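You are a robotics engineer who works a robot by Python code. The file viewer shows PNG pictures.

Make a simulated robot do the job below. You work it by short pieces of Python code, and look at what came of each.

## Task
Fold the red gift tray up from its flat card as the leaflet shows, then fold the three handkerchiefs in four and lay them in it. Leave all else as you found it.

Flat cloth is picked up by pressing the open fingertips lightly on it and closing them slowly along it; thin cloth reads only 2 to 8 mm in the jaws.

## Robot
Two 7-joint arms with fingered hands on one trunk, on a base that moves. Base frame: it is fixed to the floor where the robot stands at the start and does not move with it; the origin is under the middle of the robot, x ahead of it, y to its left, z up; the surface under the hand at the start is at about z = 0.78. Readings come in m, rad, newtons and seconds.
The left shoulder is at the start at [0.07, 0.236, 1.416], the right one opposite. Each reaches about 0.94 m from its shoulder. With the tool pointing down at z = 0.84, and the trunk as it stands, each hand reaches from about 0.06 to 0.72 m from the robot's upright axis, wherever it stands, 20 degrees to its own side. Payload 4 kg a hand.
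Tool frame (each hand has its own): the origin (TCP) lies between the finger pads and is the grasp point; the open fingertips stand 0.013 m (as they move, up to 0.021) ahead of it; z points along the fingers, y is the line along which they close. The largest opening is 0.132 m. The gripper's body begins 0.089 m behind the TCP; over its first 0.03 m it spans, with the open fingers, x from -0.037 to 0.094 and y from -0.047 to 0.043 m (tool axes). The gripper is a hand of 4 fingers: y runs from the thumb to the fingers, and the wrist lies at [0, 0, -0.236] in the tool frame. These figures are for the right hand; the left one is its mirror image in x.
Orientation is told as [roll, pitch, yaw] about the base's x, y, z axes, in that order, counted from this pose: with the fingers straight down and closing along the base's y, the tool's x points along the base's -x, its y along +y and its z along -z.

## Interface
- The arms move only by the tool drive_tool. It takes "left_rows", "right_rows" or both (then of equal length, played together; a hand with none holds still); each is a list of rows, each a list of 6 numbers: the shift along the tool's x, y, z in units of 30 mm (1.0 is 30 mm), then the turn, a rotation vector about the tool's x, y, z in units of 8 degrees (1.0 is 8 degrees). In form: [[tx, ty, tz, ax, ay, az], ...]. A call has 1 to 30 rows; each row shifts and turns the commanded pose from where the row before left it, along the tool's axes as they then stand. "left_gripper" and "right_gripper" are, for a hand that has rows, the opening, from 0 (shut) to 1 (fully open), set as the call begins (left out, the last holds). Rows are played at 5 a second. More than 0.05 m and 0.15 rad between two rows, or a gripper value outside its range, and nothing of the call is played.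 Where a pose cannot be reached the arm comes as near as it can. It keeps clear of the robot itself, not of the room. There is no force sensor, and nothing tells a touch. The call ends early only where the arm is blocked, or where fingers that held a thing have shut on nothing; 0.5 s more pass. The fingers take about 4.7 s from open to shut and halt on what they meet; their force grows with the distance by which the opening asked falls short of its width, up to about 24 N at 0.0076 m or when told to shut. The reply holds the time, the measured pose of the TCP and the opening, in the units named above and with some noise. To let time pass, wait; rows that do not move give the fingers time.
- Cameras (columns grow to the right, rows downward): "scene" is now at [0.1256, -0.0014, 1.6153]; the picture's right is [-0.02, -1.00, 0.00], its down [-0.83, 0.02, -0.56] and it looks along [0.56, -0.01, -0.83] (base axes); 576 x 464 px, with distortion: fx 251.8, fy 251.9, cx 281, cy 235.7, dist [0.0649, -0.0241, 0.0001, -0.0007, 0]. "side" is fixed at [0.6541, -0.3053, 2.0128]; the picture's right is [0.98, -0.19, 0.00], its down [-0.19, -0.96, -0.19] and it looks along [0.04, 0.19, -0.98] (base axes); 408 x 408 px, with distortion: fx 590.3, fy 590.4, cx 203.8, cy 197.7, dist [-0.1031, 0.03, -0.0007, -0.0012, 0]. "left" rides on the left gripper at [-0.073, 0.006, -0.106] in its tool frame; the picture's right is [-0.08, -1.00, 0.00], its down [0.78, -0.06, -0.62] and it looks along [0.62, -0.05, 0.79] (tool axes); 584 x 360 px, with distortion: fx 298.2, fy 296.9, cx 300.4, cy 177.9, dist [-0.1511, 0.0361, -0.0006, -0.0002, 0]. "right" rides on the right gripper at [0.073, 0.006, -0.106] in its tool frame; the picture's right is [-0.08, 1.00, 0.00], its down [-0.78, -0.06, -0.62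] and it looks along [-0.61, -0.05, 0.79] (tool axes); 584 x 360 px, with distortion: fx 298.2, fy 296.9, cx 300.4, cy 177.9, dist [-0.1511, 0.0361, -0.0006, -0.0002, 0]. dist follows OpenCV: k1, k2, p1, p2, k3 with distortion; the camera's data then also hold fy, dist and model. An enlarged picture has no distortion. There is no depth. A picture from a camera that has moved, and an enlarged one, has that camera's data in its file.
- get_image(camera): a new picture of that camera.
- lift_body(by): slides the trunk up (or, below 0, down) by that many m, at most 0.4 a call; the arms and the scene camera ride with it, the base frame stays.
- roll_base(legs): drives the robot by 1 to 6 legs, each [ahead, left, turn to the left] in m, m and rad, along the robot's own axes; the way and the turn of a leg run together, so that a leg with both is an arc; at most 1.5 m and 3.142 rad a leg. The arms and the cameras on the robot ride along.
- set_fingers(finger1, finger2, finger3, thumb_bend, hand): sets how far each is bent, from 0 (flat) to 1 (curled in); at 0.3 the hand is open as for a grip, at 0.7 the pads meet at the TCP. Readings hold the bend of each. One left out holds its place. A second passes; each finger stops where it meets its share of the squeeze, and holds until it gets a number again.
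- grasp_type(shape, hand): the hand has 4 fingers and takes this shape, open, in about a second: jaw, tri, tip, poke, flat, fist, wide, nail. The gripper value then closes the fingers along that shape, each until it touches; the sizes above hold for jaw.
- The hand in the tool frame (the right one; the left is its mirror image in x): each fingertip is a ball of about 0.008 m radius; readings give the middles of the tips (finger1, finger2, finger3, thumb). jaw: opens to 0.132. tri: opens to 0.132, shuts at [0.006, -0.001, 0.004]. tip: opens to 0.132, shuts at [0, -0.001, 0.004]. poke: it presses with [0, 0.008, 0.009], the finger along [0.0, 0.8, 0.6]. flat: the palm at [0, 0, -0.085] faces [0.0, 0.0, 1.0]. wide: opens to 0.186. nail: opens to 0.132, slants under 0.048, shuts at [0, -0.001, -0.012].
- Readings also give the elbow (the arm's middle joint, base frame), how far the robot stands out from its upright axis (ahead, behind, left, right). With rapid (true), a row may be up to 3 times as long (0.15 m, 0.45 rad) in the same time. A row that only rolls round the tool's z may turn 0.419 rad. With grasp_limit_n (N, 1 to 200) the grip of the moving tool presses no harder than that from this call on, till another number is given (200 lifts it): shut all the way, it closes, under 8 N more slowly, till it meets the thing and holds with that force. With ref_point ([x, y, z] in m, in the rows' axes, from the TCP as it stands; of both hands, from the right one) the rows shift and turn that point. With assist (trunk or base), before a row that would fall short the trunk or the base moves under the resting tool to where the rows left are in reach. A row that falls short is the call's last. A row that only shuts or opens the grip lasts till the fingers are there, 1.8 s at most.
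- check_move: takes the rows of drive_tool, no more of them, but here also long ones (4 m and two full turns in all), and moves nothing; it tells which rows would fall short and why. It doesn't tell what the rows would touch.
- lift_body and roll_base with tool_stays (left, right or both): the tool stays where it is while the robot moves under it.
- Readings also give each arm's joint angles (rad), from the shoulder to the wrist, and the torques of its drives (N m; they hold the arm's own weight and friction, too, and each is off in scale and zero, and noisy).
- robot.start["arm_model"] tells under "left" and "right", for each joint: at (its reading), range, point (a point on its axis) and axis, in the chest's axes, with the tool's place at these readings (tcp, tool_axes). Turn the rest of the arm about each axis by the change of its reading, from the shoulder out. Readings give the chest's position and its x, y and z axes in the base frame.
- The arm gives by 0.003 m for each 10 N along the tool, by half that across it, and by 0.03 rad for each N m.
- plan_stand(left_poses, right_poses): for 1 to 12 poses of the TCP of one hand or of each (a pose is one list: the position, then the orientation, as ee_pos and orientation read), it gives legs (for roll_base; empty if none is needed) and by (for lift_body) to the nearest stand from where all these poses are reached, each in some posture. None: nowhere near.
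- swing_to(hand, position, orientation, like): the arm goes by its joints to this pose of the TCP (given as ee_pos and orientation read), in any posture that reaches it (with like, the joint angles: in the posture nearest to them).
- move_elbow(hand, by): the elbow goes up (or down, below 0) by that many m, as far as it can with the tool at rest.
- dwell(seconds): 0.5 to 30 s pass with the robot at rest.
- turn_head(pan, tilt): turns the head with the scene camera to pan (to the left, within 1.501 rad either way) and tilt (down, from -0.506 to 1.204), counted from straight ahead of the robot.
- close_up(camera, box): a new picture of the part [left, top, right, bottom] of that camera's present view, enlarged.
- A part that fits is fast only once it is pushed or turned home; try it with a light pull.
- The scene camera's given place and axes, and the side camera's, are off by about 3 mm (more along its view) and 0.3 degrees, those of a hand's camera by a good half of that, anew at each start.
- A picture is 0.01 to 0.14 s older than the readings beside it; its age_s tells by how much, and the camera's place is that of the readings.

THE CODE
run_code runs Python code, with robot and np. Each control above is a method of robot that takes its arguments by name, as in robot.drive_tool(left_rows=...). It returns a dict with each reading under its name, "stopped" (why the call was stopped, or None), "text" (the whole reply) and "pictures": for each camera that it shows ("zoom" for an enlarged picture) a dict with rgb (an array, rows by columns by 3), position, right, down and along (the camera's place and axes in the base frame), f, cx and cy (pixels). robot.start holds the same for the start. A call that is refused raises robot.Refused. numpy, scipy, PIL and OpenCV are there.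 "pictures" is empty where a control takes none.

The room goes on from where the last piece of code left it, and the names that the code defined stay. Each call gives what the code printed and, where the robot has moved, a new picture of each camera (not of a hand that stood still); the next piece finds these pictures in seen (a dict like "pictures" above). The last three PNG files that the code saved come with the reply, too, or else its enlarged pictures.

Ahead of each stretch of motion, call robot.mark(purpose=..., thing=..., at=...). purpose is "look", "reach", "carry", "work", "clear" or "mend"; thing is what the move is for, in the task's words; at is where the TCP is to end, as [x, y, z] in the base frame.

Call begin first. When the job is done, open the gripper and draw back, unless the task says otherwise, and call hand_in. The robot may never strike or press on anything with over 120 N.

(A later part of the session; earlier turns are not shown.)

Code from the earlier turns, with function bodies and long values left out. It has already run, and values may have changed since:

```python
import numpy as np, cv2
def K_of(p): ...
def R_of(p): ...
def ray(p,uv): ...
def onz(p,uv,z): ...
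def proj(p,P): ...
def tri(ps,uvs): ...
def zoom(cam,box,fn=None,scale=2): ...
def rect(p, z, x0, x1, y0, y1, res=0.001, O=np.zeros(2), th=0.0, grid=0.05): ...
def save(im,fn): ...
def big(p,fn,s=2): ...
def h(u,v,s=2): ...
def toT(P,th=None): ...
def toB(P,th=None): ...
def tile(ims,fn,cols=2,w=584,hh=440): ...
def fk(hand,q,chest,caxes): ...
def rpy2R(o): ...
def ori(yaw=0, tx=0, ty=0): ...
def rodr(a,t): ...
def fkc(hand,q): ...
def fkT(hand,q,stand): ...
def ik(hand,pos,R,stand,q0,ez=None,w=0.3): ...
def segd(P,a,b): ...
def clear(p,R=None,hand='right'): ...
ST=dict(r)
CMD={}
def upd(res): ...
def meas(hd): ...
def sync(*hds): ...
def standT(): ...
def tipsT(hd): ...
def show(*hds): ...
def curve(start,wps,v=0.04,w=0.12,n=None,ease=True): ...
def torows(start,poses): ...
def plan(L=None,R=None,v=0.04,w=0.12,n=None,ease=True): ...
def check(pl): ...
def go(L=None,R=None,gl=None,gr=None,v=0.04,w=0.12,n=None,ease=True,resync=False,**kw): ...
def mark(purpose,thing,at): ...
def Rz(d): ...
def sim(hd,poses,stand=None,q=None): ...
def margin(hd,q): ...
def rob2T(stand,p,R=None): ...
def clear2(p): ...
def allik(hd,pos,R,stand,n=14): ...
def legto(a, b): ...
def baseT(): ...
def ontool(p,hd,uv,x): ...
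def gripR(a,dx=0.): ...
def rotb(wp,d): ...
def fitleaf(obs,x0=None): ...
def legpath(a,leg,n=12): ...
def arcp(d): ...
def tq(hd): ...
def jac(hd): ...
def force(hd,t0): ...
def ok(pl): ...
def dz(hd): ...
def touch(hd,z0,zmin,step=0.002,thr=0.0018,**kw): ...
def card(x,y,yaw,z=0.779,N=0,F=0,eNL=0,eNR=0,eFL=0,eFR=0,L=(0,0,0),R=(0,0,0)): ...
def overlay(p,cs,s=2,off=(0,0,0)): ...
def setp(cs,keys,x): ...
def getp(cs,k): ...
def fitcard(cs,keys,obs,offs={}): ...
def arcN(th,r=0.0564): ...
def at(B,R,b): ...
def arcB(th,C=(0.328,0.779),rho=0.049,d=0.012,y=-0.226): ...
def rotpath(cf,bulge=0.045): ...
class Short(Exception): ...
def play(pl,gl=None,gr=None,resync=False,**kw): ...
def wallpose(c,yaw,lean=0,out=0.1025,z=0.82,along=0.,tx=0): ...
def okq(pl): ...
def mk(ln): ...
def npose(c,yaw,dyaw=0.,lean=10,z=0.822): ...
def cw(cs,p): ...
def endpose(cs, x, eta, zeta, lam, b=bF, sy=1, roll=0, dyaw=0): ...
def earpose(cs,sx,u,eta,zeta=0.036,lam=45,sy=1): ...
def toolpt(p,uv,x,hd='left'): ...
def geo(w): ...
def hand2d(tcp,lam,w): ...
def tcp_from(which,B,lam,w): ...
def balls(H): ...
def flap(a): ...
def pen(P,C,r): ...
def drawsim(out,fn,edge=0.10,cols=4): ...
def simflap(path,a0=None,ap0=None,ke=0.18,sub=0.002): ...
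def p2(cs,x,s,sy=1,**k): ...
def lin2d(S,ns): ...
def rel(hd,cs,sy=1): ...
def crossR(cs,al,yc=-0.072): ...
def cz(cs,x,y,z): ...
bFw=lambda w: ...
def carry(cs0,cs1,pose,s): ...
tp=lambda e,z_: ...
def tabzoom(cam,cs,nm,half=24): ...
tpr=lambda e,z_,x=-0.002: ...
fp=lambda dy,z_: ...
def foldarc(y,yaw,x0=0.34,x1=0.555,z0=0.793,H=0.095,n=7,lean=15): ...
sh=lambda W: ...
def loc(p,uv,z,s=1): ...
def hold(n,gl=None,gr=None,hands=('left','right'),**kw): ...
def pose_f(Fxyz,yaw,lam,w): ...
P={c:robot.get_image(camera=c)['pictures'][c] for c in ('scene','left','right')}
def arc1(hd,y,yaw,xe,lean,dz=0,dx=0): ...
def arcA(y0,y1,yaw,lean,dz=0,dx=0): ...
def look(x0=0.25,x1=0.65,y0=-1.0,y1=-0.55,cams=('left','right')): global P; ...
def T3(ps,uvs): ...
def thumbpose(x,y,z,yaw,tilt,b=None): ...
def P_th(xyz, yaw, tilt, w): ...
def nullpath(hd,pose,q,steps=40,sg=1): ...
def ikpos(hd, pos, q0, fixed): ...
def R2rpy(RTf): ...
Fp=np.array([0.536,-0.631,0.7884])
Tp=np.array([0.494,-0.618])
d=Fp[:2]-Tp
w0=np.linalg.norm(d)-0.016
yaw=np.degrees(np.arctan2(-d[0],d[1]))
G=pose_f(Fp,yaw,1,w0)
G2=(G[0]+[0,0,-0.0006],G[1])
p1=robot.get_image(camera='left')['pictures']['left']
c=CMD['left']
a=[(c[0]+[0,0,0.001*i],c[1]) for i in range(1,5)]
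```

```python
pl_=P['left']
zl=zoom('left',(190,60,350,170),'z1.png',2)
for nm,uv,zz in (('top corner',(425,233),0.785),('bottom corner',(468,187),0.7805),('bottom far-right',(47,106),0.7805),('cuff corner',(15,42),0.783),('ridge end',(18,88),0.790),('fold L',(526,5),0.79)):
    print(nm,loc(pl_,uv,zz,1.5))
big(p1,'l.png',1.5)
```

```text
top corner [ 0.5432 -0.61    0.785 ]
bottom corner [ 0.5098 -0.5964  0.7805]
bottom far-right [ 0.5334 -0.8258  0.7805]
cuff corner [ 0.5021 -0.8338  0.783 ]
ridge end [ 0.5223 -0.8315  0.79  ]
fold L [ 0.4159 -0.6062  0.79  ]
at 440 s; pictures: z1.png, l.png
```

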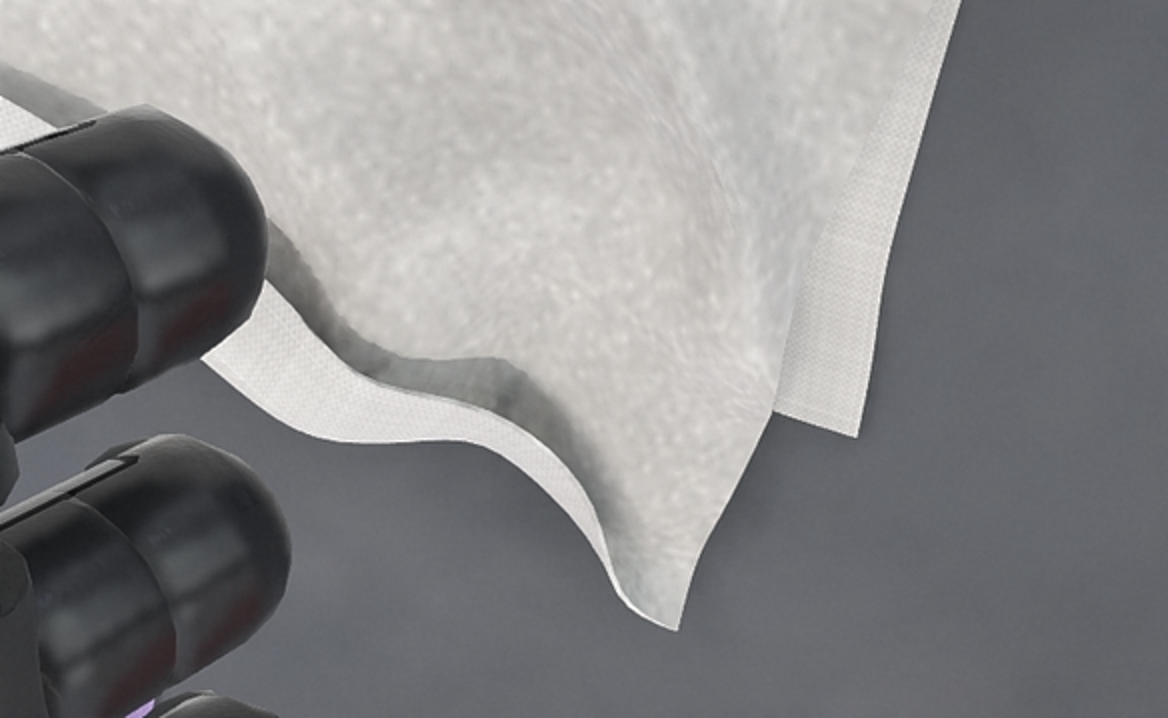

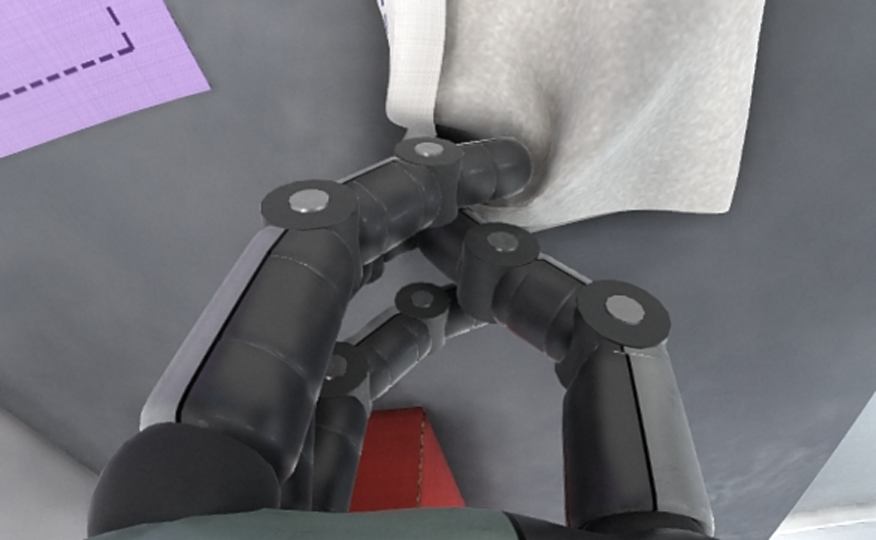

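```python
B=(np.array([0.468,-0.7215,0.7936]),Rz(-177+90)@ori(-90,-0.8,0))
pl=plan(L=[(np.array([0.469,-0.70,0.85]),ori(-175)),(B[0]+[0,0,0.02],B[1])],v=0.022)
pl['left']+=curve(pl['left'][-1],[B],n=3,ease=False)
print(okq(pl))
mark('reach','white handkerchief',B[0])
play(pl,gl=0.08/0.132)
show('left'); print(np.round(tipsT('left'),4),ST['left_bend'])
look(cams=('left',))
```

```text
(True, '')
t 442.5 stopped None stand [ 0.033 -0.742  1.416  0.009]
left T [ 0.4676 -0.7217  0.7938] d [-0.4 -0.2  0.2] dR [0.1 0.1 0.2] z [-0.   -0.01 -1.  ] y [ 0.06 -1.    0.01] w 0.0783 jaw
   q [ 1.2   0.1  -2.1   1.33 -0.93 -0.23  1.3 ] tq [12.   -1.59  8.97  2.44  0.08  0.12 -0.15] elb [ 0.42 -0.49  1.28]
[[ 0.4474 -0.7699  0.7879]
 [ 0.4705 -0.7695  0.7897]
 [ 0.4927 -0.7689  0.7892]
 [ 0.4651 -0.6728  0.789 ]] [0.46, 0.46, 0.46, 0.47]
at 442 s; pictures: scene, left, side, h.png, r.png
```

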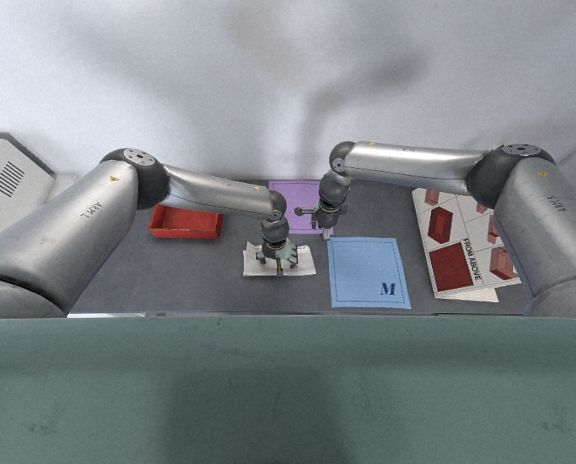

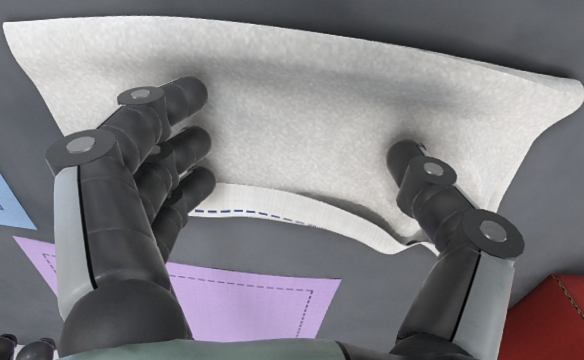

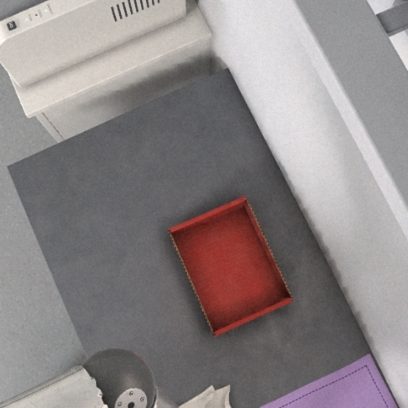

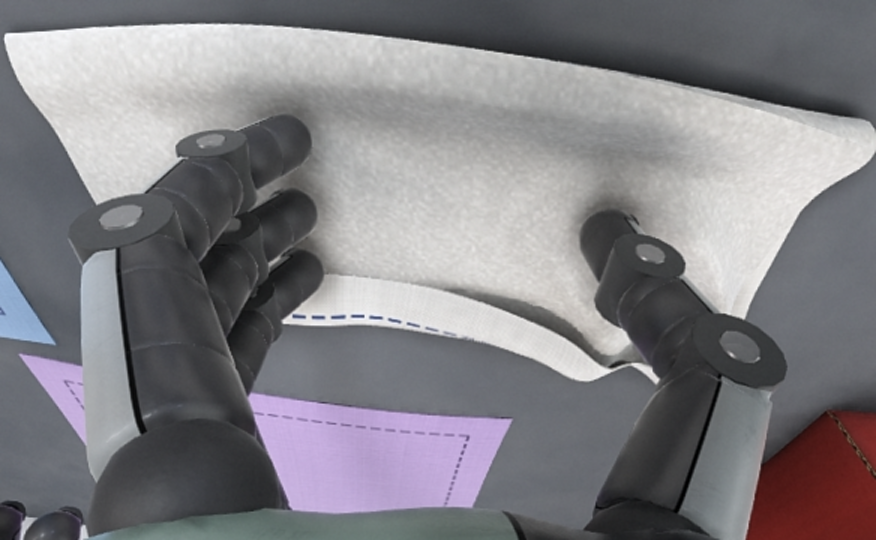

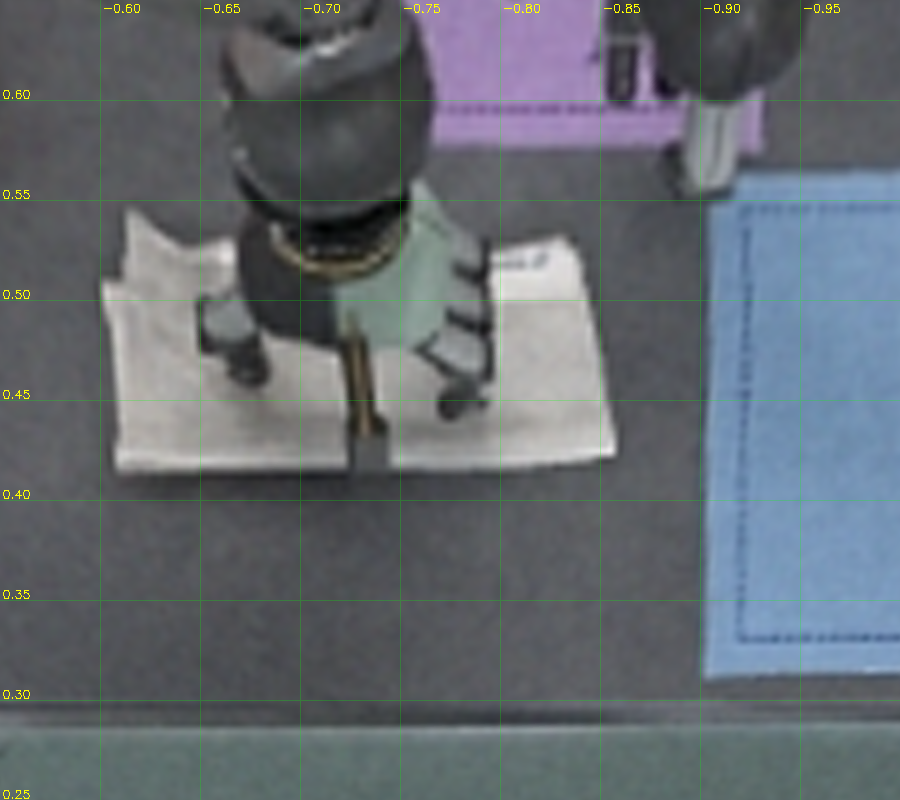

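```python
t0=tq('left')
B2=(B[0]+[0,0,-0.0022],Rz(-177+90)@ori(-90,-1.3,0))
mark('work','white handkerchief',B2[0])
play({'left':[B2]*2})
show('left'); print(np.round(tipsT('left'),4),force('left',t0))
play({'left':[B2]*8},gl=0.04/0.132)
show('left'); print(np.round(tipsT('left'),4),ST['left_bend'],force('left',t0))
look(cams=('left',)); z=zoom('scene',(230,220,330,290),'z.png',2)
```

```text
t 443.0 stopped None stand [ 0.032 -0.742  1.416  0.009]
left T [ 0.4679 -0.7215  0.7934] d [-0.1 -0.   2. ] dR [0.4 0.1 0.2] z [-0.   -0.02 -1.  ] y [ 0.06 -1.    0.02] w 0.0783 jaw
   q [ 1.2   0.11 -2.1   1.33 -0.92 -0.23  1.3 ] tq [11.44 -1.64  7.61  0.82  0.07  0.16 -0.25] elb [ 0.42 -0.49  1.28]
[[ 0.4476 -0.7701  0.7892]
 [ 0.4708 -0.7694  0.7895]
 [ 0.493  -0.7688  0.789 ]
 [ 0.4652 -0.6713  0.79  ]] [-0.9696 -0.1448  4.015 ]
t 446.1 stopped None stand [ 0.032 -0.741  1.416  0.009]
left T [ 0.4682 -0.7217  0.793 ] d [ 0.2 -0.2  1.6] dR [0.1 0.1 0.2] z [-0.   -0.02 -1.  ] y [ 0.06 -1.    0.02] w 0.0232 jaw
   q [ 1.2   0.11 -2.1   1.33 -0.92 -0.23  1.29] tq [11.23 -1.3   6.83  1.19 -0.1   0.2  -0.06] elb [ 0.42 -0.49  1.27]
[[ 0.4459 -0.7403  0.7886]
 [ 0.4697 -0.7397  0.7893]
 [ 0.4915 -0.7366  0.7898]
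 [ 0.4671 -0.7025  0.7906]] [0.65, 0.65, 0.65, 0.63] [-0.4982 -0.7757  4.3088]
at 446 s; pictures: scene, left, side, h.png, r.png, z.png
```

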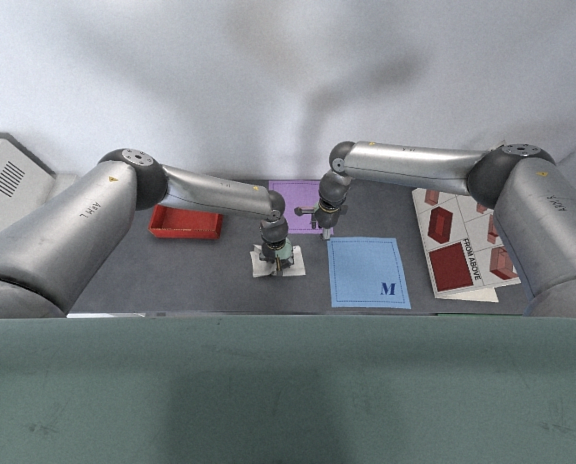

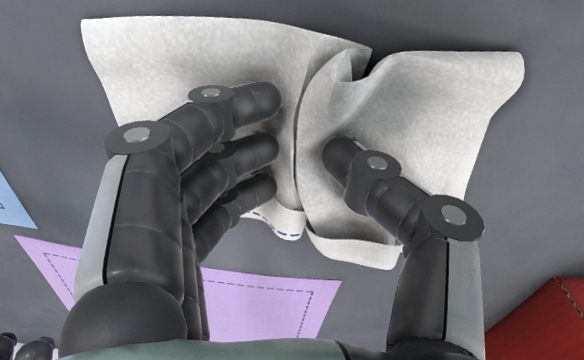

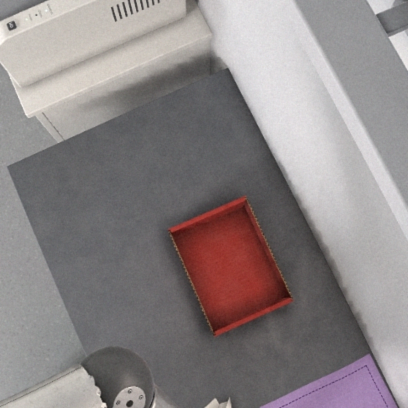

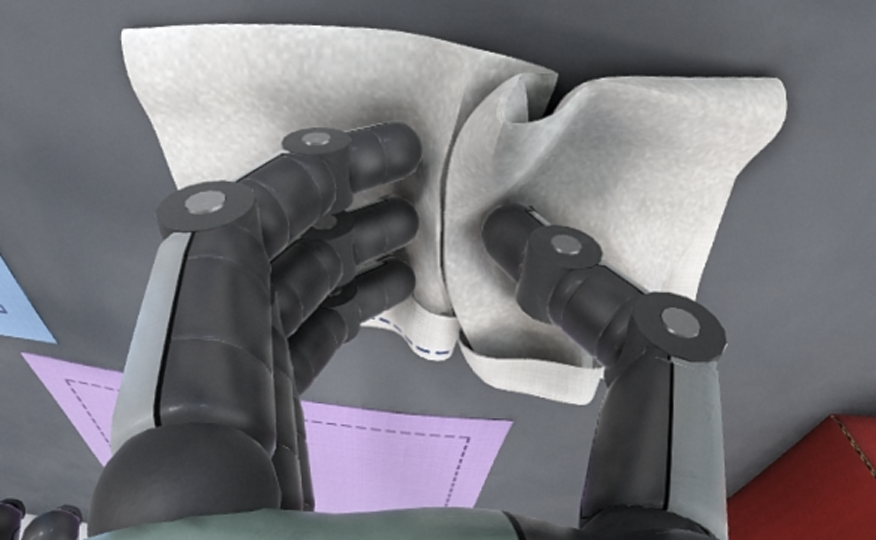

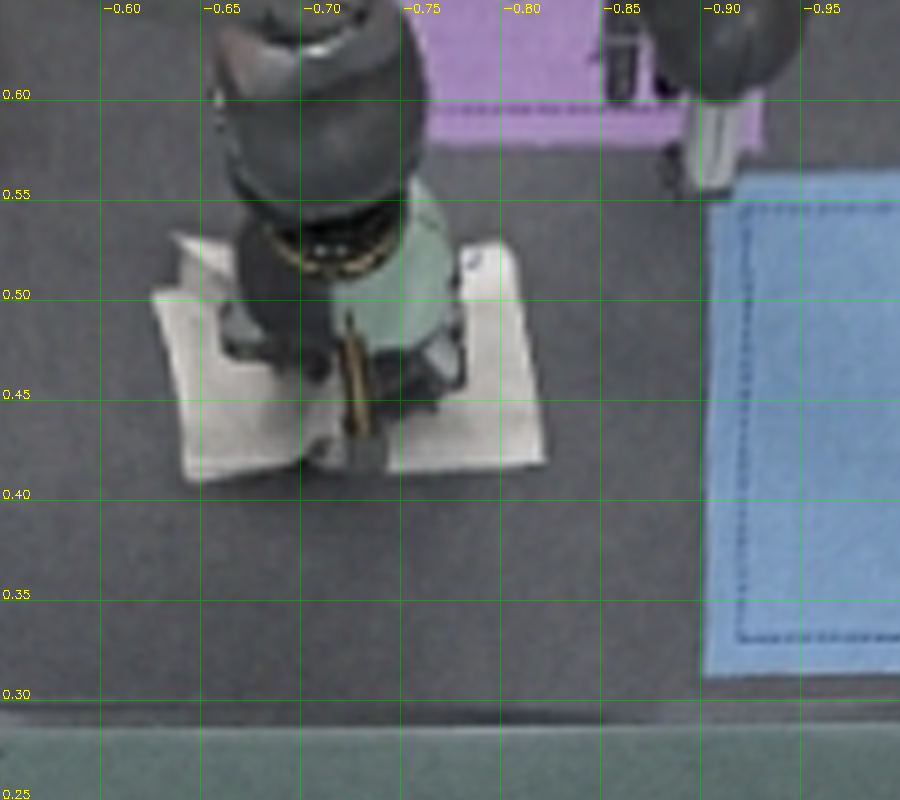

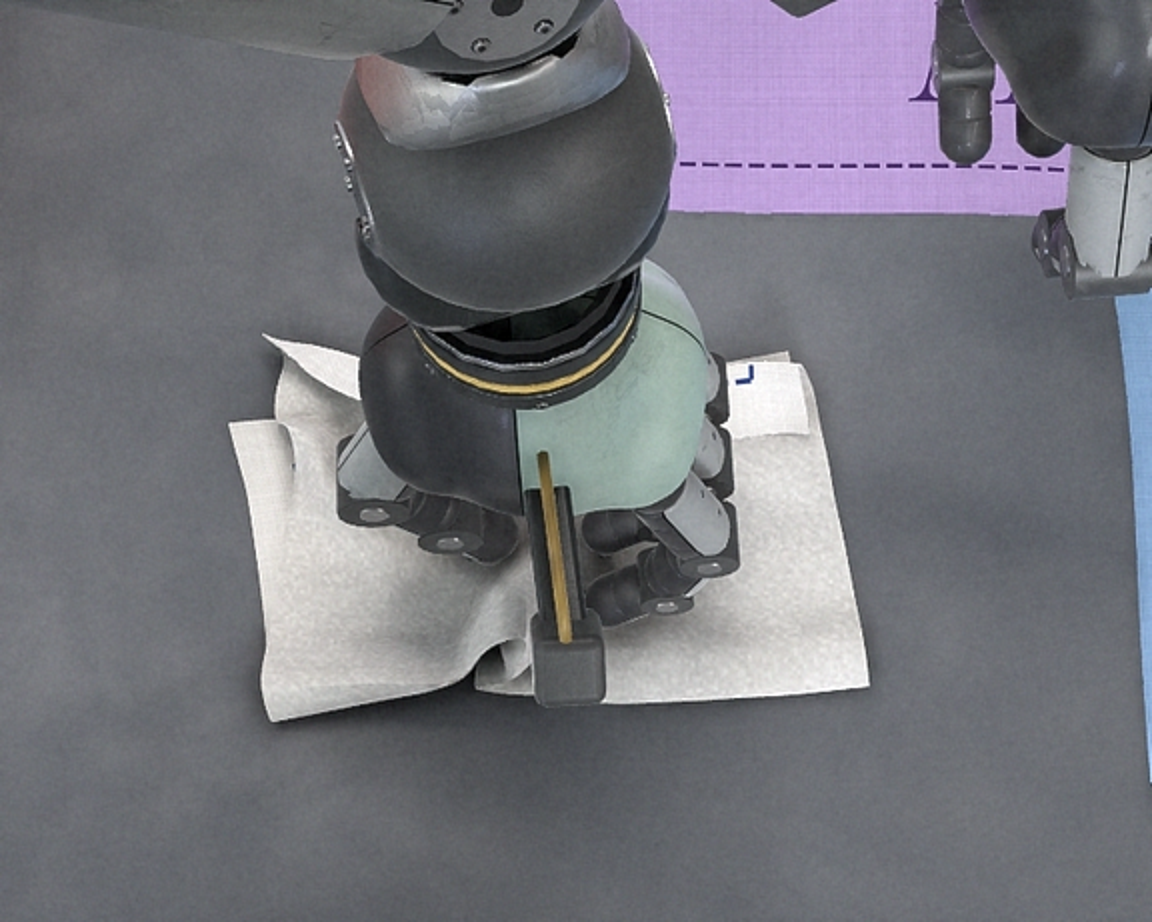

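```python
zl=zoom('left',(210,30,430,280),'z1.png',2)
```

```text
at 446 s; pictures: z1.png
```

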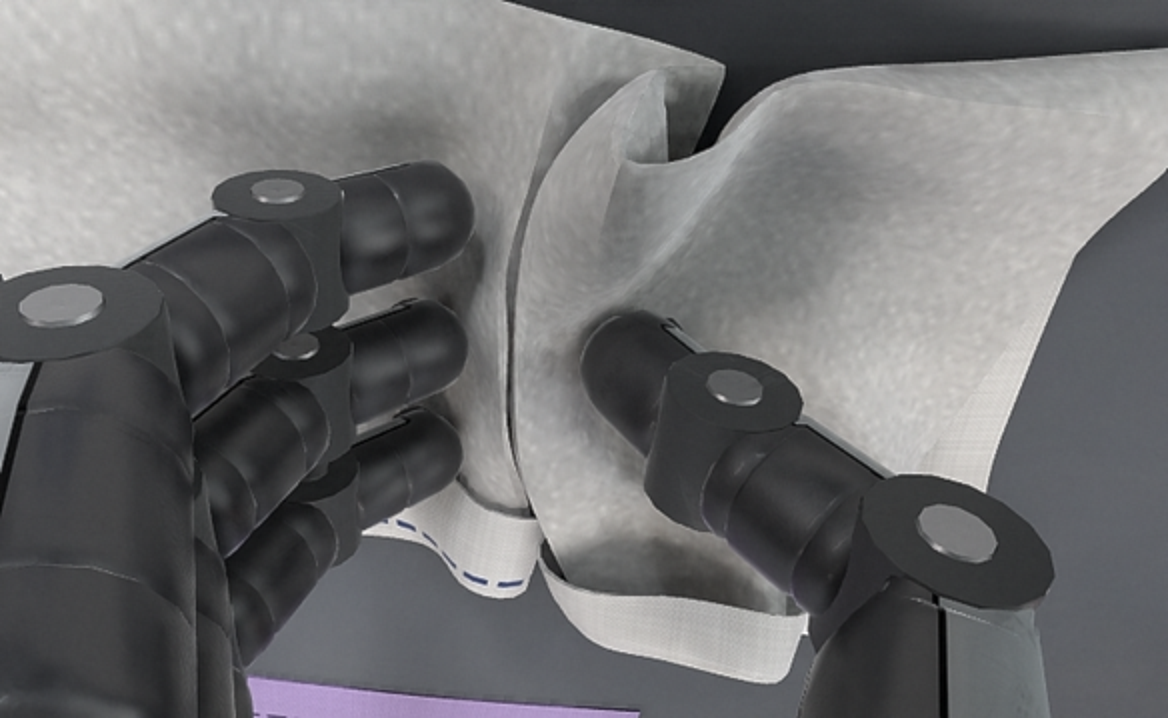

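```python
mark('mend','white handkerchief',B2[0])
play({'left':[B2]*11},gl=0.083/0.132)
show('left'); print(np.round(tipsT('left'),4),ST['left_bend'],force('left',t0))
look(cams=('left',)); z=zoom('scene',(230,220,330,290),'z.png',2)
```

```text
t 449.1 stopped None stand [ 0.032 -0.741  1.416  0.009]
left T [ 0.4684 -0.721   0.7939] d [0.4 0.5 2.5] dR [0.4 0.1 0.2] z [-0.   -0.02 -1.  ] y [ 0.06 -1.    0.02] w 0.051 jaw
   q [ 1.2   0.11 -2.1   1.33 -0.93 -0.23  1.3 ] tq [10.97 -1.87  7.05  1.18  0.13  0.2  -0.05] elb [ 0.41 -0.49  1.28]
[[ 0.4468 -0.7553  0.7893]
 [ 0.4704 -0.7538  0.7896]
 [ 0.4934 -0.7559  0.7896]
 [ 0.466  -0.6878  0.7904]] [0.55, 0.55, 0.53, 0.55] [-0.6709  0.0891  5.181 ]
at 449 s; pictures: scene, left, side, h.png, r.png, z.png
```

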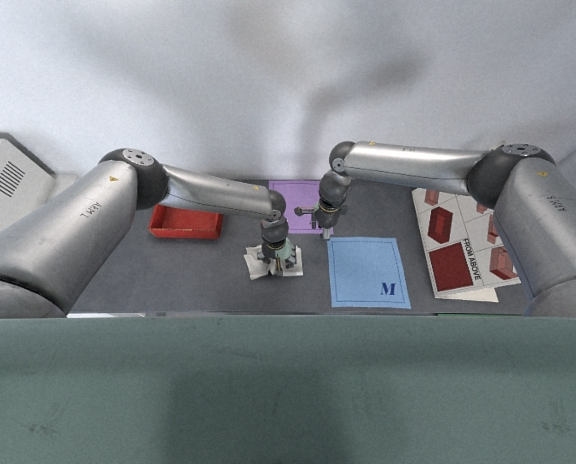

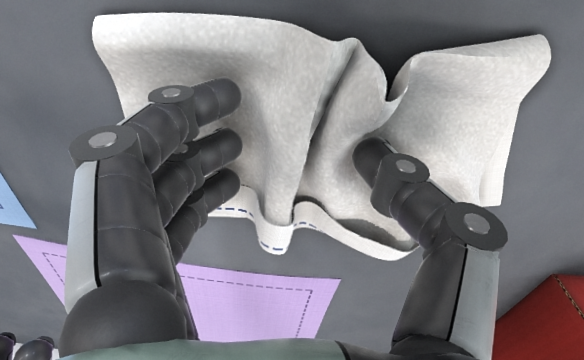

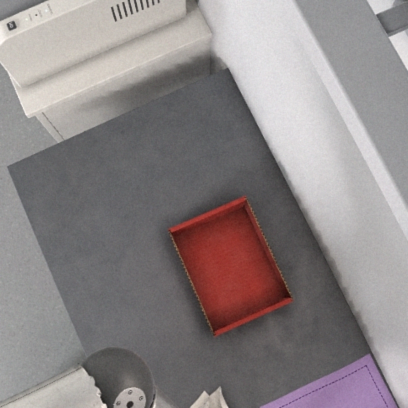

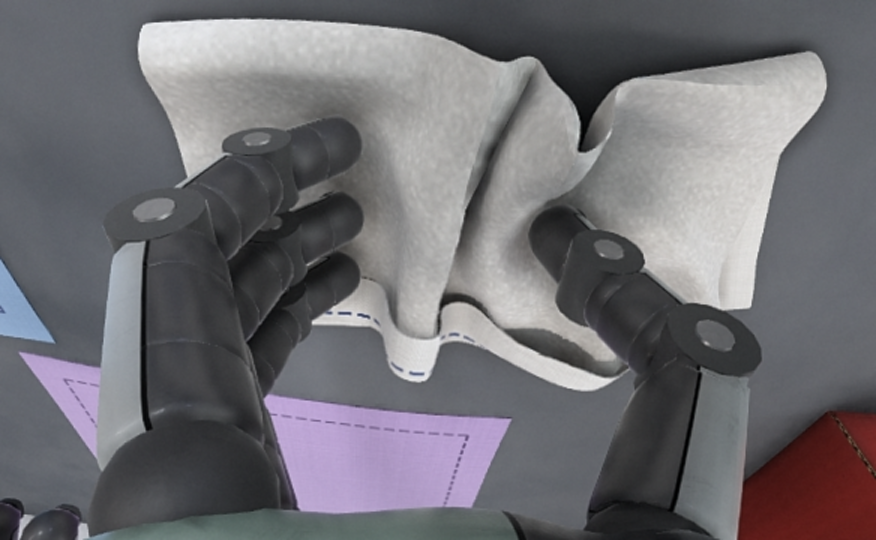

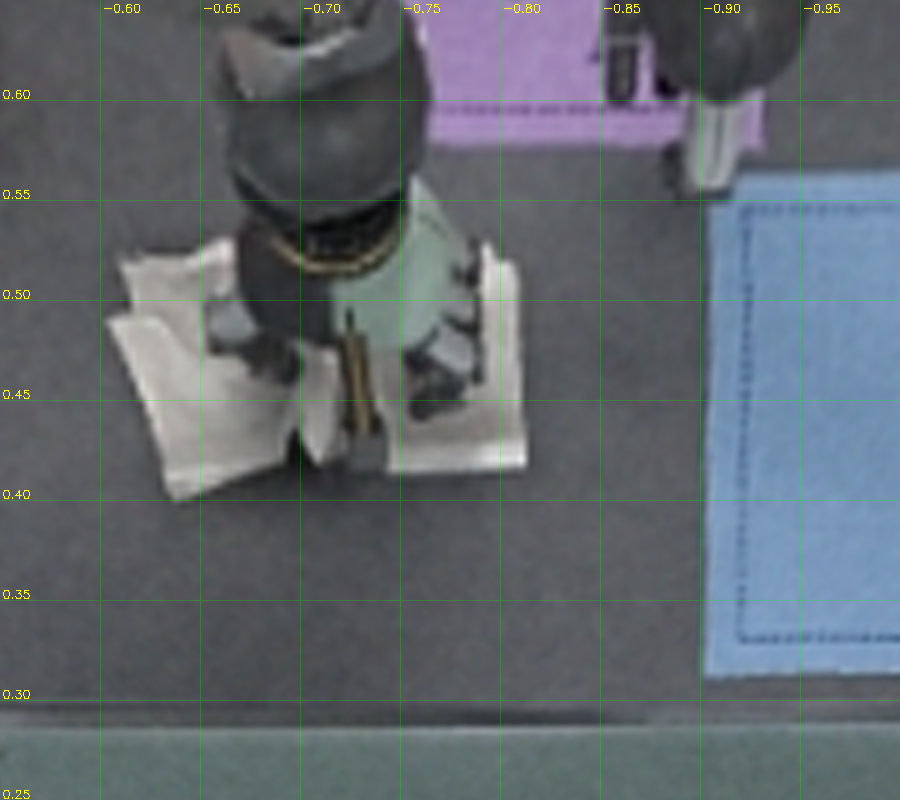

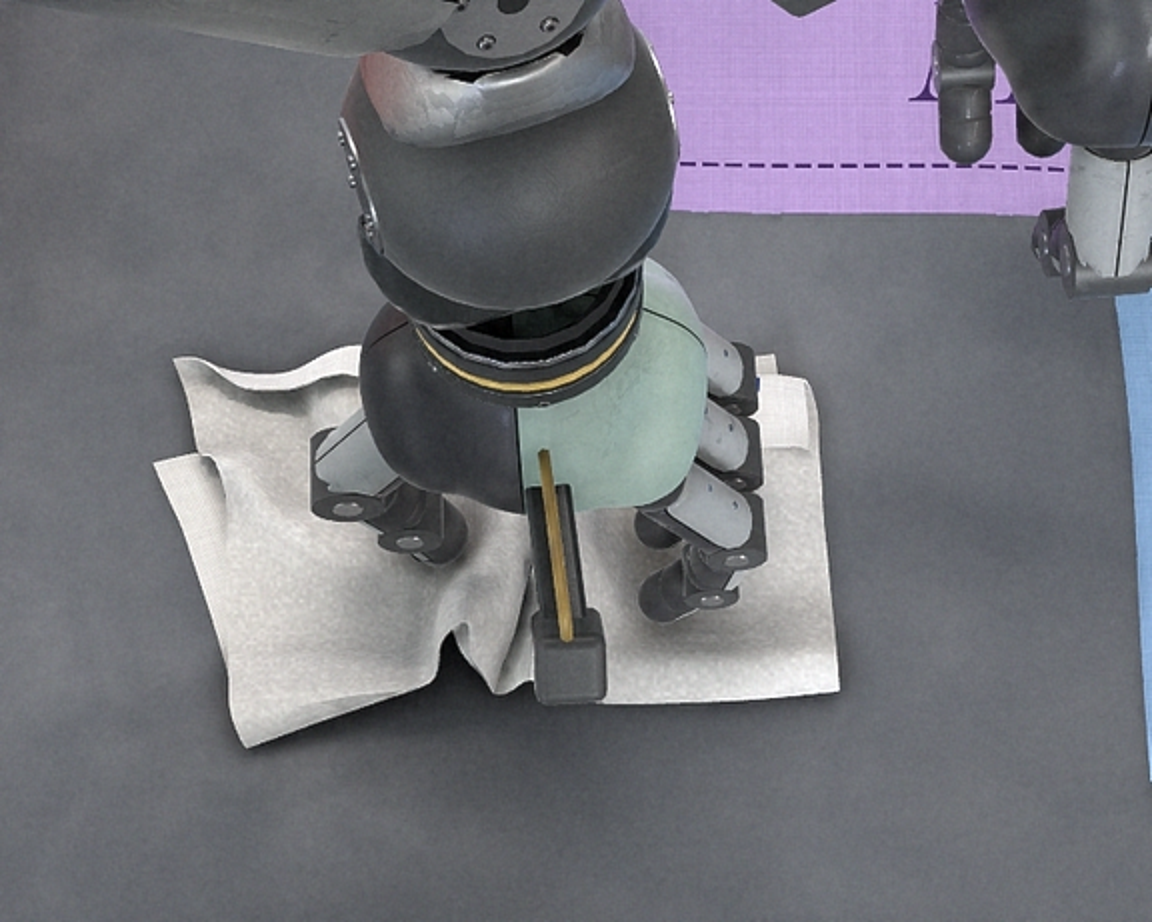

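```python
cl=CMD['left']
HL=pose_f([0.442,-0.648,0.835],-162,-5,0.04); HR=pose_f([0.466,-0.795,0.833],3,-5,0.035)
WL=[(cl[0]+[0,0,0.03],cl[1]),(np.array([0.45,-0.66,0.845]),ori(-168)),HL]
WR=[(np.array([0.50,-0.86,0.86]),ori(-40)),HR]
pl=plan(L=WL,R=WR,v=0.018,w=0.13); print(len(pl['left']),okq(pl))
mark('mend','white handkerchief',HL[0])
play(pl,gl=0.04/0.132,gr=0.035/0.132)
show()
look(cams=('left','right')); z=zoom('scene',(230,220,330,290),'z.png',2)
```

```text
13 (True, '')
NOTE ['stopped in row 4 (left hand): the held thing left the tool; the commanded pose is now the measured one']
Traceback (most recent call last):
  File "code224", line 7, in <module>
    play(pl,gl=0.04/0.132,gr=0.035/0.132)
    ~~~~^^^^^^^^^^^^^^^^^^^^^^^^^^^^^^^^^
  File "code61", line 19, in play
    sync(*pl.keys()); raise Short('STOPPED %s %s'%(res['stopped'],extra))
                      ^^^^^^^^^^^^^^^^^^^^^^^^^^^^^^^^^^^^^^^^^^^^^^^^^^^
Short: STOPPED stopped in row 4 (left hand): the held thing left the tool; the commanded pose is now the measured one ['stopped in row 4 (left hand): the held thing left the tool; the commanded pose is now the measured one']
at 450 s; pictures: scene, right, left, side
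```

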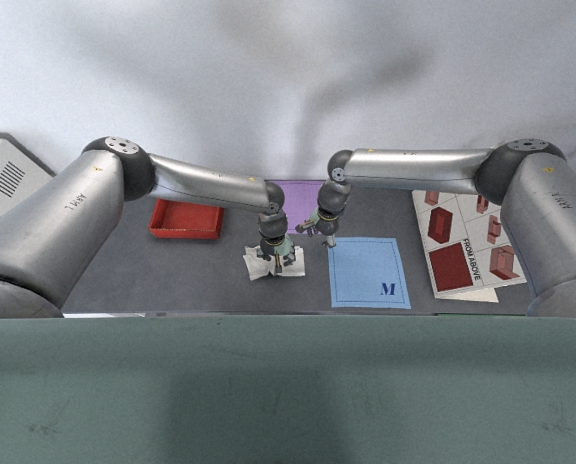

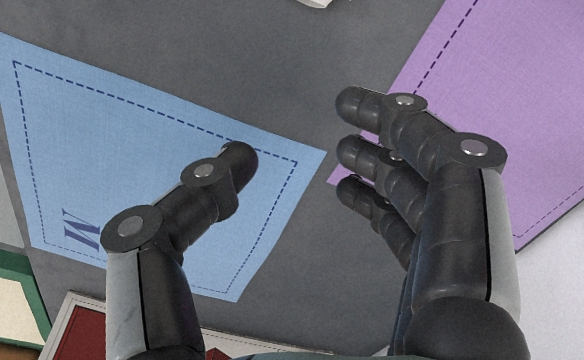

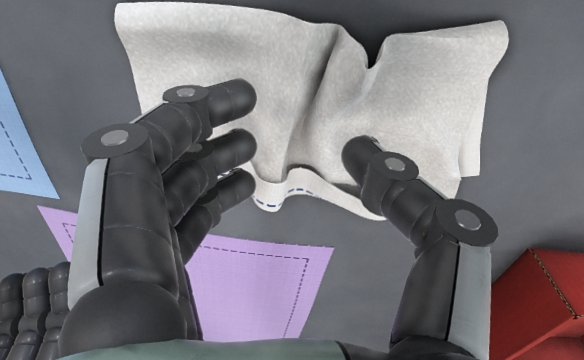

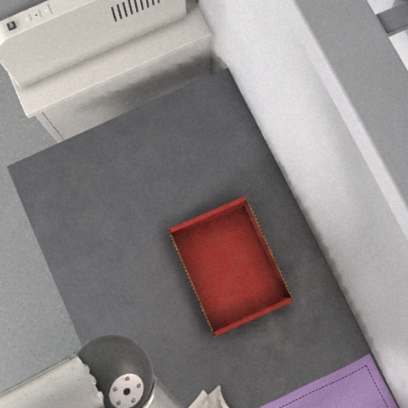

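```python
show()
pl=plan(L=WL[1:],R=[(np.array([0.495,-0.85,0.86]),ori(-35)),HR],v=0.018,w=0.13); print(len(pl['left']),okq(pl))
play(pl,gl=0.04/0.132,gr=0.035/0.132)
show()
look(cams=('left','right')); z=zoom('scene',(230,220,330,290),'z.png',2)
```

```text
t 450.2 stopped stopped in row 4 (left hand): the held thing left the tool; the commanded pose is now the measured one stand [ 0.033 -0.741  1.416  0.009]
left T [ 0.4668 -0.7195  0.8247] d [0. 0. 0.] dR [0. 0. 0.] z [-0.   -0.02 -1.  ] y [ 0.06 -1.    0.02] w 0.0394 jaw
   q [ 1.25  0.15 -2.06  1.44 -0.98 -0.24  1.35] tq [13.25 -1.14  9.58  1.75 -0.01  0.26 -0.13] elb [ 0.42 -0.48  1.29]
right T [ 0.5212 -0.8703  0.8611] d [0. 0. 0.] dR [0. 0. 0.] z [ 0.  0. -1.] y [0.89 0.46 0.  ] w 0.0348 jaw
   q [ 1.23  0.45 -1.84  1.49 -1.12 -0.28  2.11] tq [19.51  0.67  7.4   1.23  0.1  -0.11  0.03] elb [ 0.4 -1.1  1.3]
10 (True, '')
t 453.1 stopped None stand [ 0.033 -0.74   1.416  0.009]
left T [ 0.4335 -0.6219  0.8426] d [-0.2  0.4  0.2] dR [-0.  -0.2 -0. ] z [-0.02  0.08 -1.  ] y [ 0.31 -0.95 -0.09] w 0.0403 jaw
   q [ 1.28  0.35 -2.06  1.67 -1.1  -0.33  1.63] tq [13.06 -0.52  9.05  2.76 -0.21  0.14 -0.07] elb [ 0.41 -0.41  1.31]
right T [ 0.4673 -0.8187  0.8404] d [-0.   0.8  0.2] dR [-0.2  0.1  0. ] z [ 0.   -0.09 -1.  ] y [-0.05  0.99 -0.09] w 0.0348 jaw
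   q [ 1.29  0.23 -2.06  1.52 -1.09 -0.28  1.27] tq [18.07 -0.53  6.8   1.51 -0.07 -0.08  0.05] elb [ 0.43 -1.02  1.31]
at 453 s; pictures: scene, right, left, side, h.png, r.png, z.png
```

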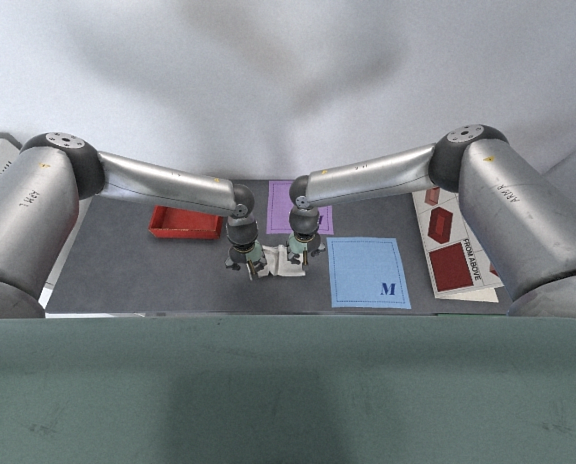

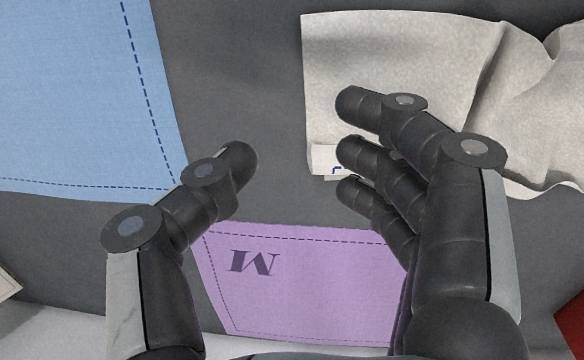

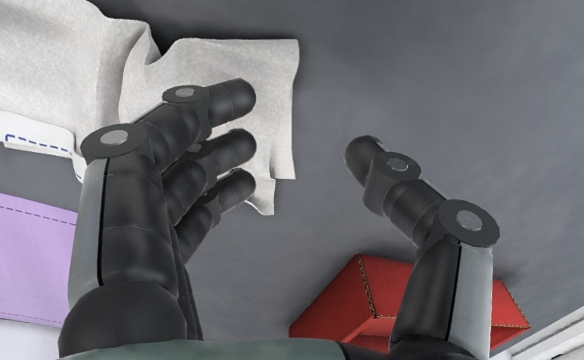

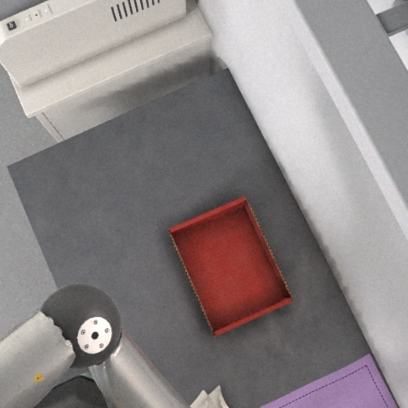

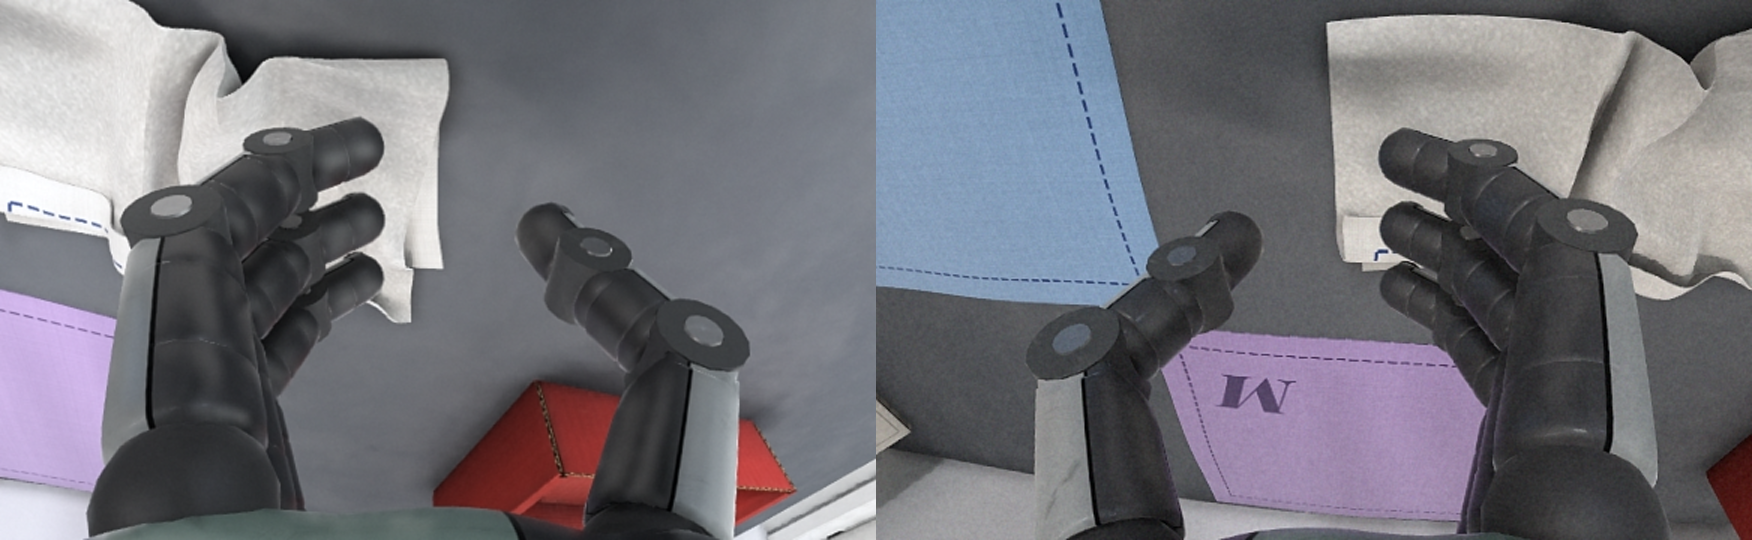

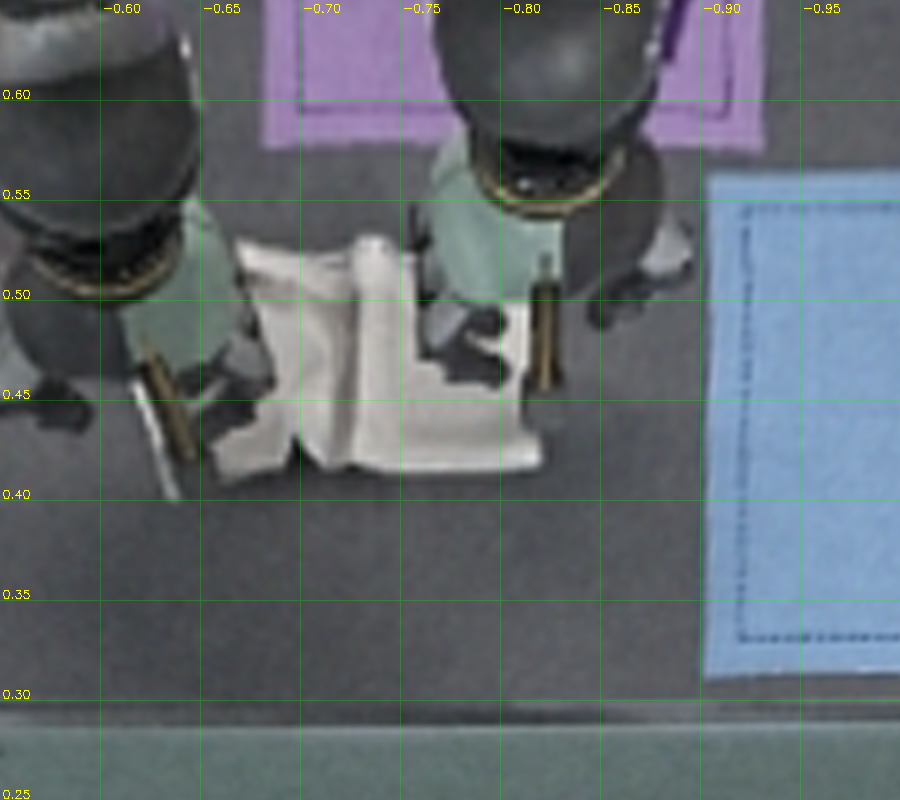

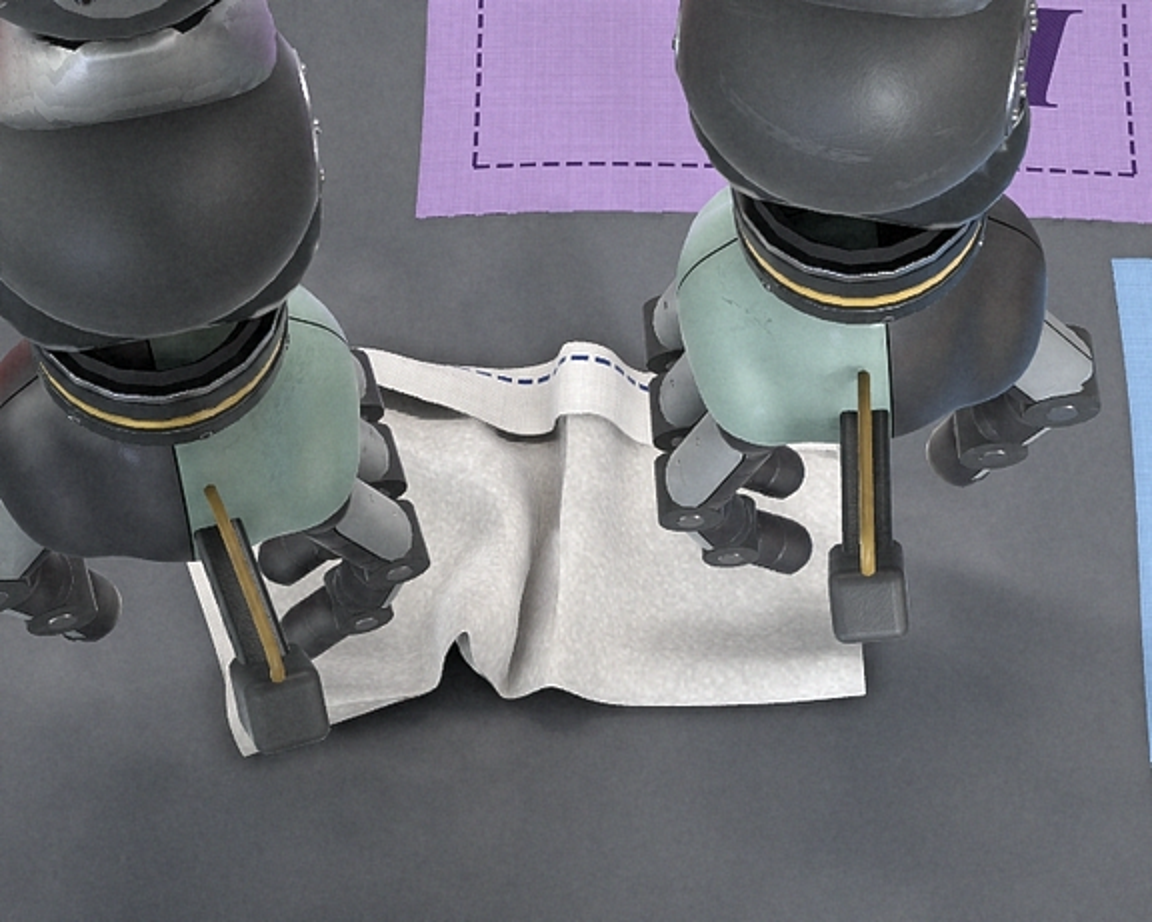

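```python
for nm,uv,zz in (('BL',(443,268),0.780),('TL',(411,322),0.783),('fold L',(447,60),0.783),('top hem',(405,240),0.782),('top hem2',(420,190),0.782),('bot hem',(438,180),0.780)):
    print(nm,loc(P['left'],uv,zz,1.5))
for nm,uv,zz in (('fold R',(1327-876,23),0.780),('ridge end',(1342-876,262),0.783),('BR',(1363-876,272),0.7755),('top hem',(1333-876,150),0.778)):
    print(nm,loc(P['right'],uv,zz,1.5))
```

```text
BL [ 0.4897 -0.5969  0.78  ]
TL [ 0.5266 -0.6004  0.783 ]
fold L [ 0.3992 -0.632   0.783 ]
top hem [ 0.4786 -0.62    0.782 ]
top hem2 [ 0.4523 -0.6224  0.782 ]
bot hem [ 0.4463 -0.6166  0.78  ]
fold R [ 0.4173 -0.8238  0.78  ]
ridge end [ 0.518  -0.8192  0.783 ]
BR [ 0.5295 -0.8095  0.7755]
top hem [ 0.4654 -0.8228  0.778 ]
at 453 s; pictures: none, as the robot has not moved
```

```python
def zL(x): return 0.7875+(x-0.33)*0.0135   # finger-ball contact height, left arm
def zR(x): return 0.7862+(x-0.33)*0.008
dLR=np.array([-0.009,-0.005])
def two(C,phi,ell,yl,yr,dz=-0.002,tl=-5,tr=-5):
    e=np.array([-np.sin(np.radians(phi)),np.cos(np.radians(phi))]); L=np.array(C)+e*ell/2; R=np.array(C)-e*ell/2+dLR
    return pose_f([*L,zL(L[0])+dz],yl,tl,0.04),pose_f([*R,zR(R[0])+dz],yr,tr,0.035)
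S0=two((0.4655,-0.719),8.8,0.150,-162,2); S0h=two((0.4655,-0.719),8.8,0.150,-162,2,dz=0.012)
S1=two((0.458,-0.719),14,0.192,-169,22)
pl=plan(L=[S0h[0],S0[0]],R=[S0h[1],S0[1]],v=0.012)
mark('mend','white handkerchief',S1[0][0])
play(pl); show(); print(np.round(tipsT('left'),4),np.round(tipsT('right'),4))
pl=plan(L=[S1[0]],R=[S1[1]],v=0.004,w=0.06); print(len(pl['left']))
play(pl); show()
look(cams=('left','right')); z=zoom('scene',(230,220,330,290),'z.png',2)
```

```text
t 454.7 stopped None stand [ 0.032 -0.74   1.417  0.009]
left T [ 0.4461 -0.6199  0.796 ] d [ 0.4 -0.7  1.4] dR [-0.2 -0.3 -0.1] z [-0.02  0.08 -1.  ] y [ 0.31 -0.95 -0.08] w 0.0403 jaw
   q [ 1.2   0.31 -2.09  1.5  -1.   -0.32  1.51] tq [10.65  0.42  6.85  1.8  -0.08  0.16 -0.2 ] elb [ 0.41 -0.42  1.28]
right T [ 0.4682 -0.8221  0.7938] d [-0.6  0.4  1.3] dR [-0.2  0.2 -0.1] z [-0.   -0.09 -1.  ] y [-0.03  1.   -0.09] w 0.0348 jaw
   q [ 1.21  0.19 -2.11  1.38 -1.   -0.27  1.21] tq [16.82 -0.53  5.54  0.91 -0.08  0.12 -0.06] elb [ 0.42 -1.01  1.28]
[[ 0.4324 -0.6516  0.7885]
 [ 0.4544 -0.6459  0.7887]
 [ 0.4758 -0.6381  0.789 ]
 [ 0.437  -0.5916  0.795 ]] [[ 0.4445 -0.7989  0.7869]
 [ 0.4679 -0.7971  0.7859]
 [ 0.4901 -0.7962  0.7868]
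 [ 0.4687 -0.8495  0.7936]]
8
t 456.8 stopped None stand [ 0.032 -0.74   1.416  0.009]
left T [ 0.4305 -0.6014  0.7967] d [ 0.9 -2.   2.4] dR [-0.7 -0.   0. ] z [-0.02  0.07 -1.  ] y [ 0.19 -0.98 -0.07] w 0.0403 jaw
   q [ 1.22  0.37 -2.12  1.58 -0.97 -0.35  1.4 ] tq [ 9.86  1.27  4.95  2.56 -0.62  0.13 -0.17] elb [ 0.4  -0.4   1.28]
right T [ 0.481  -0.839   0.7943] d [-0.4  0.8  1.8] dR [-0.1 -0.   0.1] z [ 0.03 -0.08 -1.  ] y [-0.37  0.92 -0.09] w 0.0351 jaw
   q [ 1.28  0.2  -2.22  1.42 -0.91 -0.25  0.88] tq [17.46  0.3   4.74  0.52 -0.23 -0.02 -0.05] elb [ 0.42 -1.02  1.3 ]
at 457 s; pictures: scene, right, left, side, h.png, r.png, z.png
```

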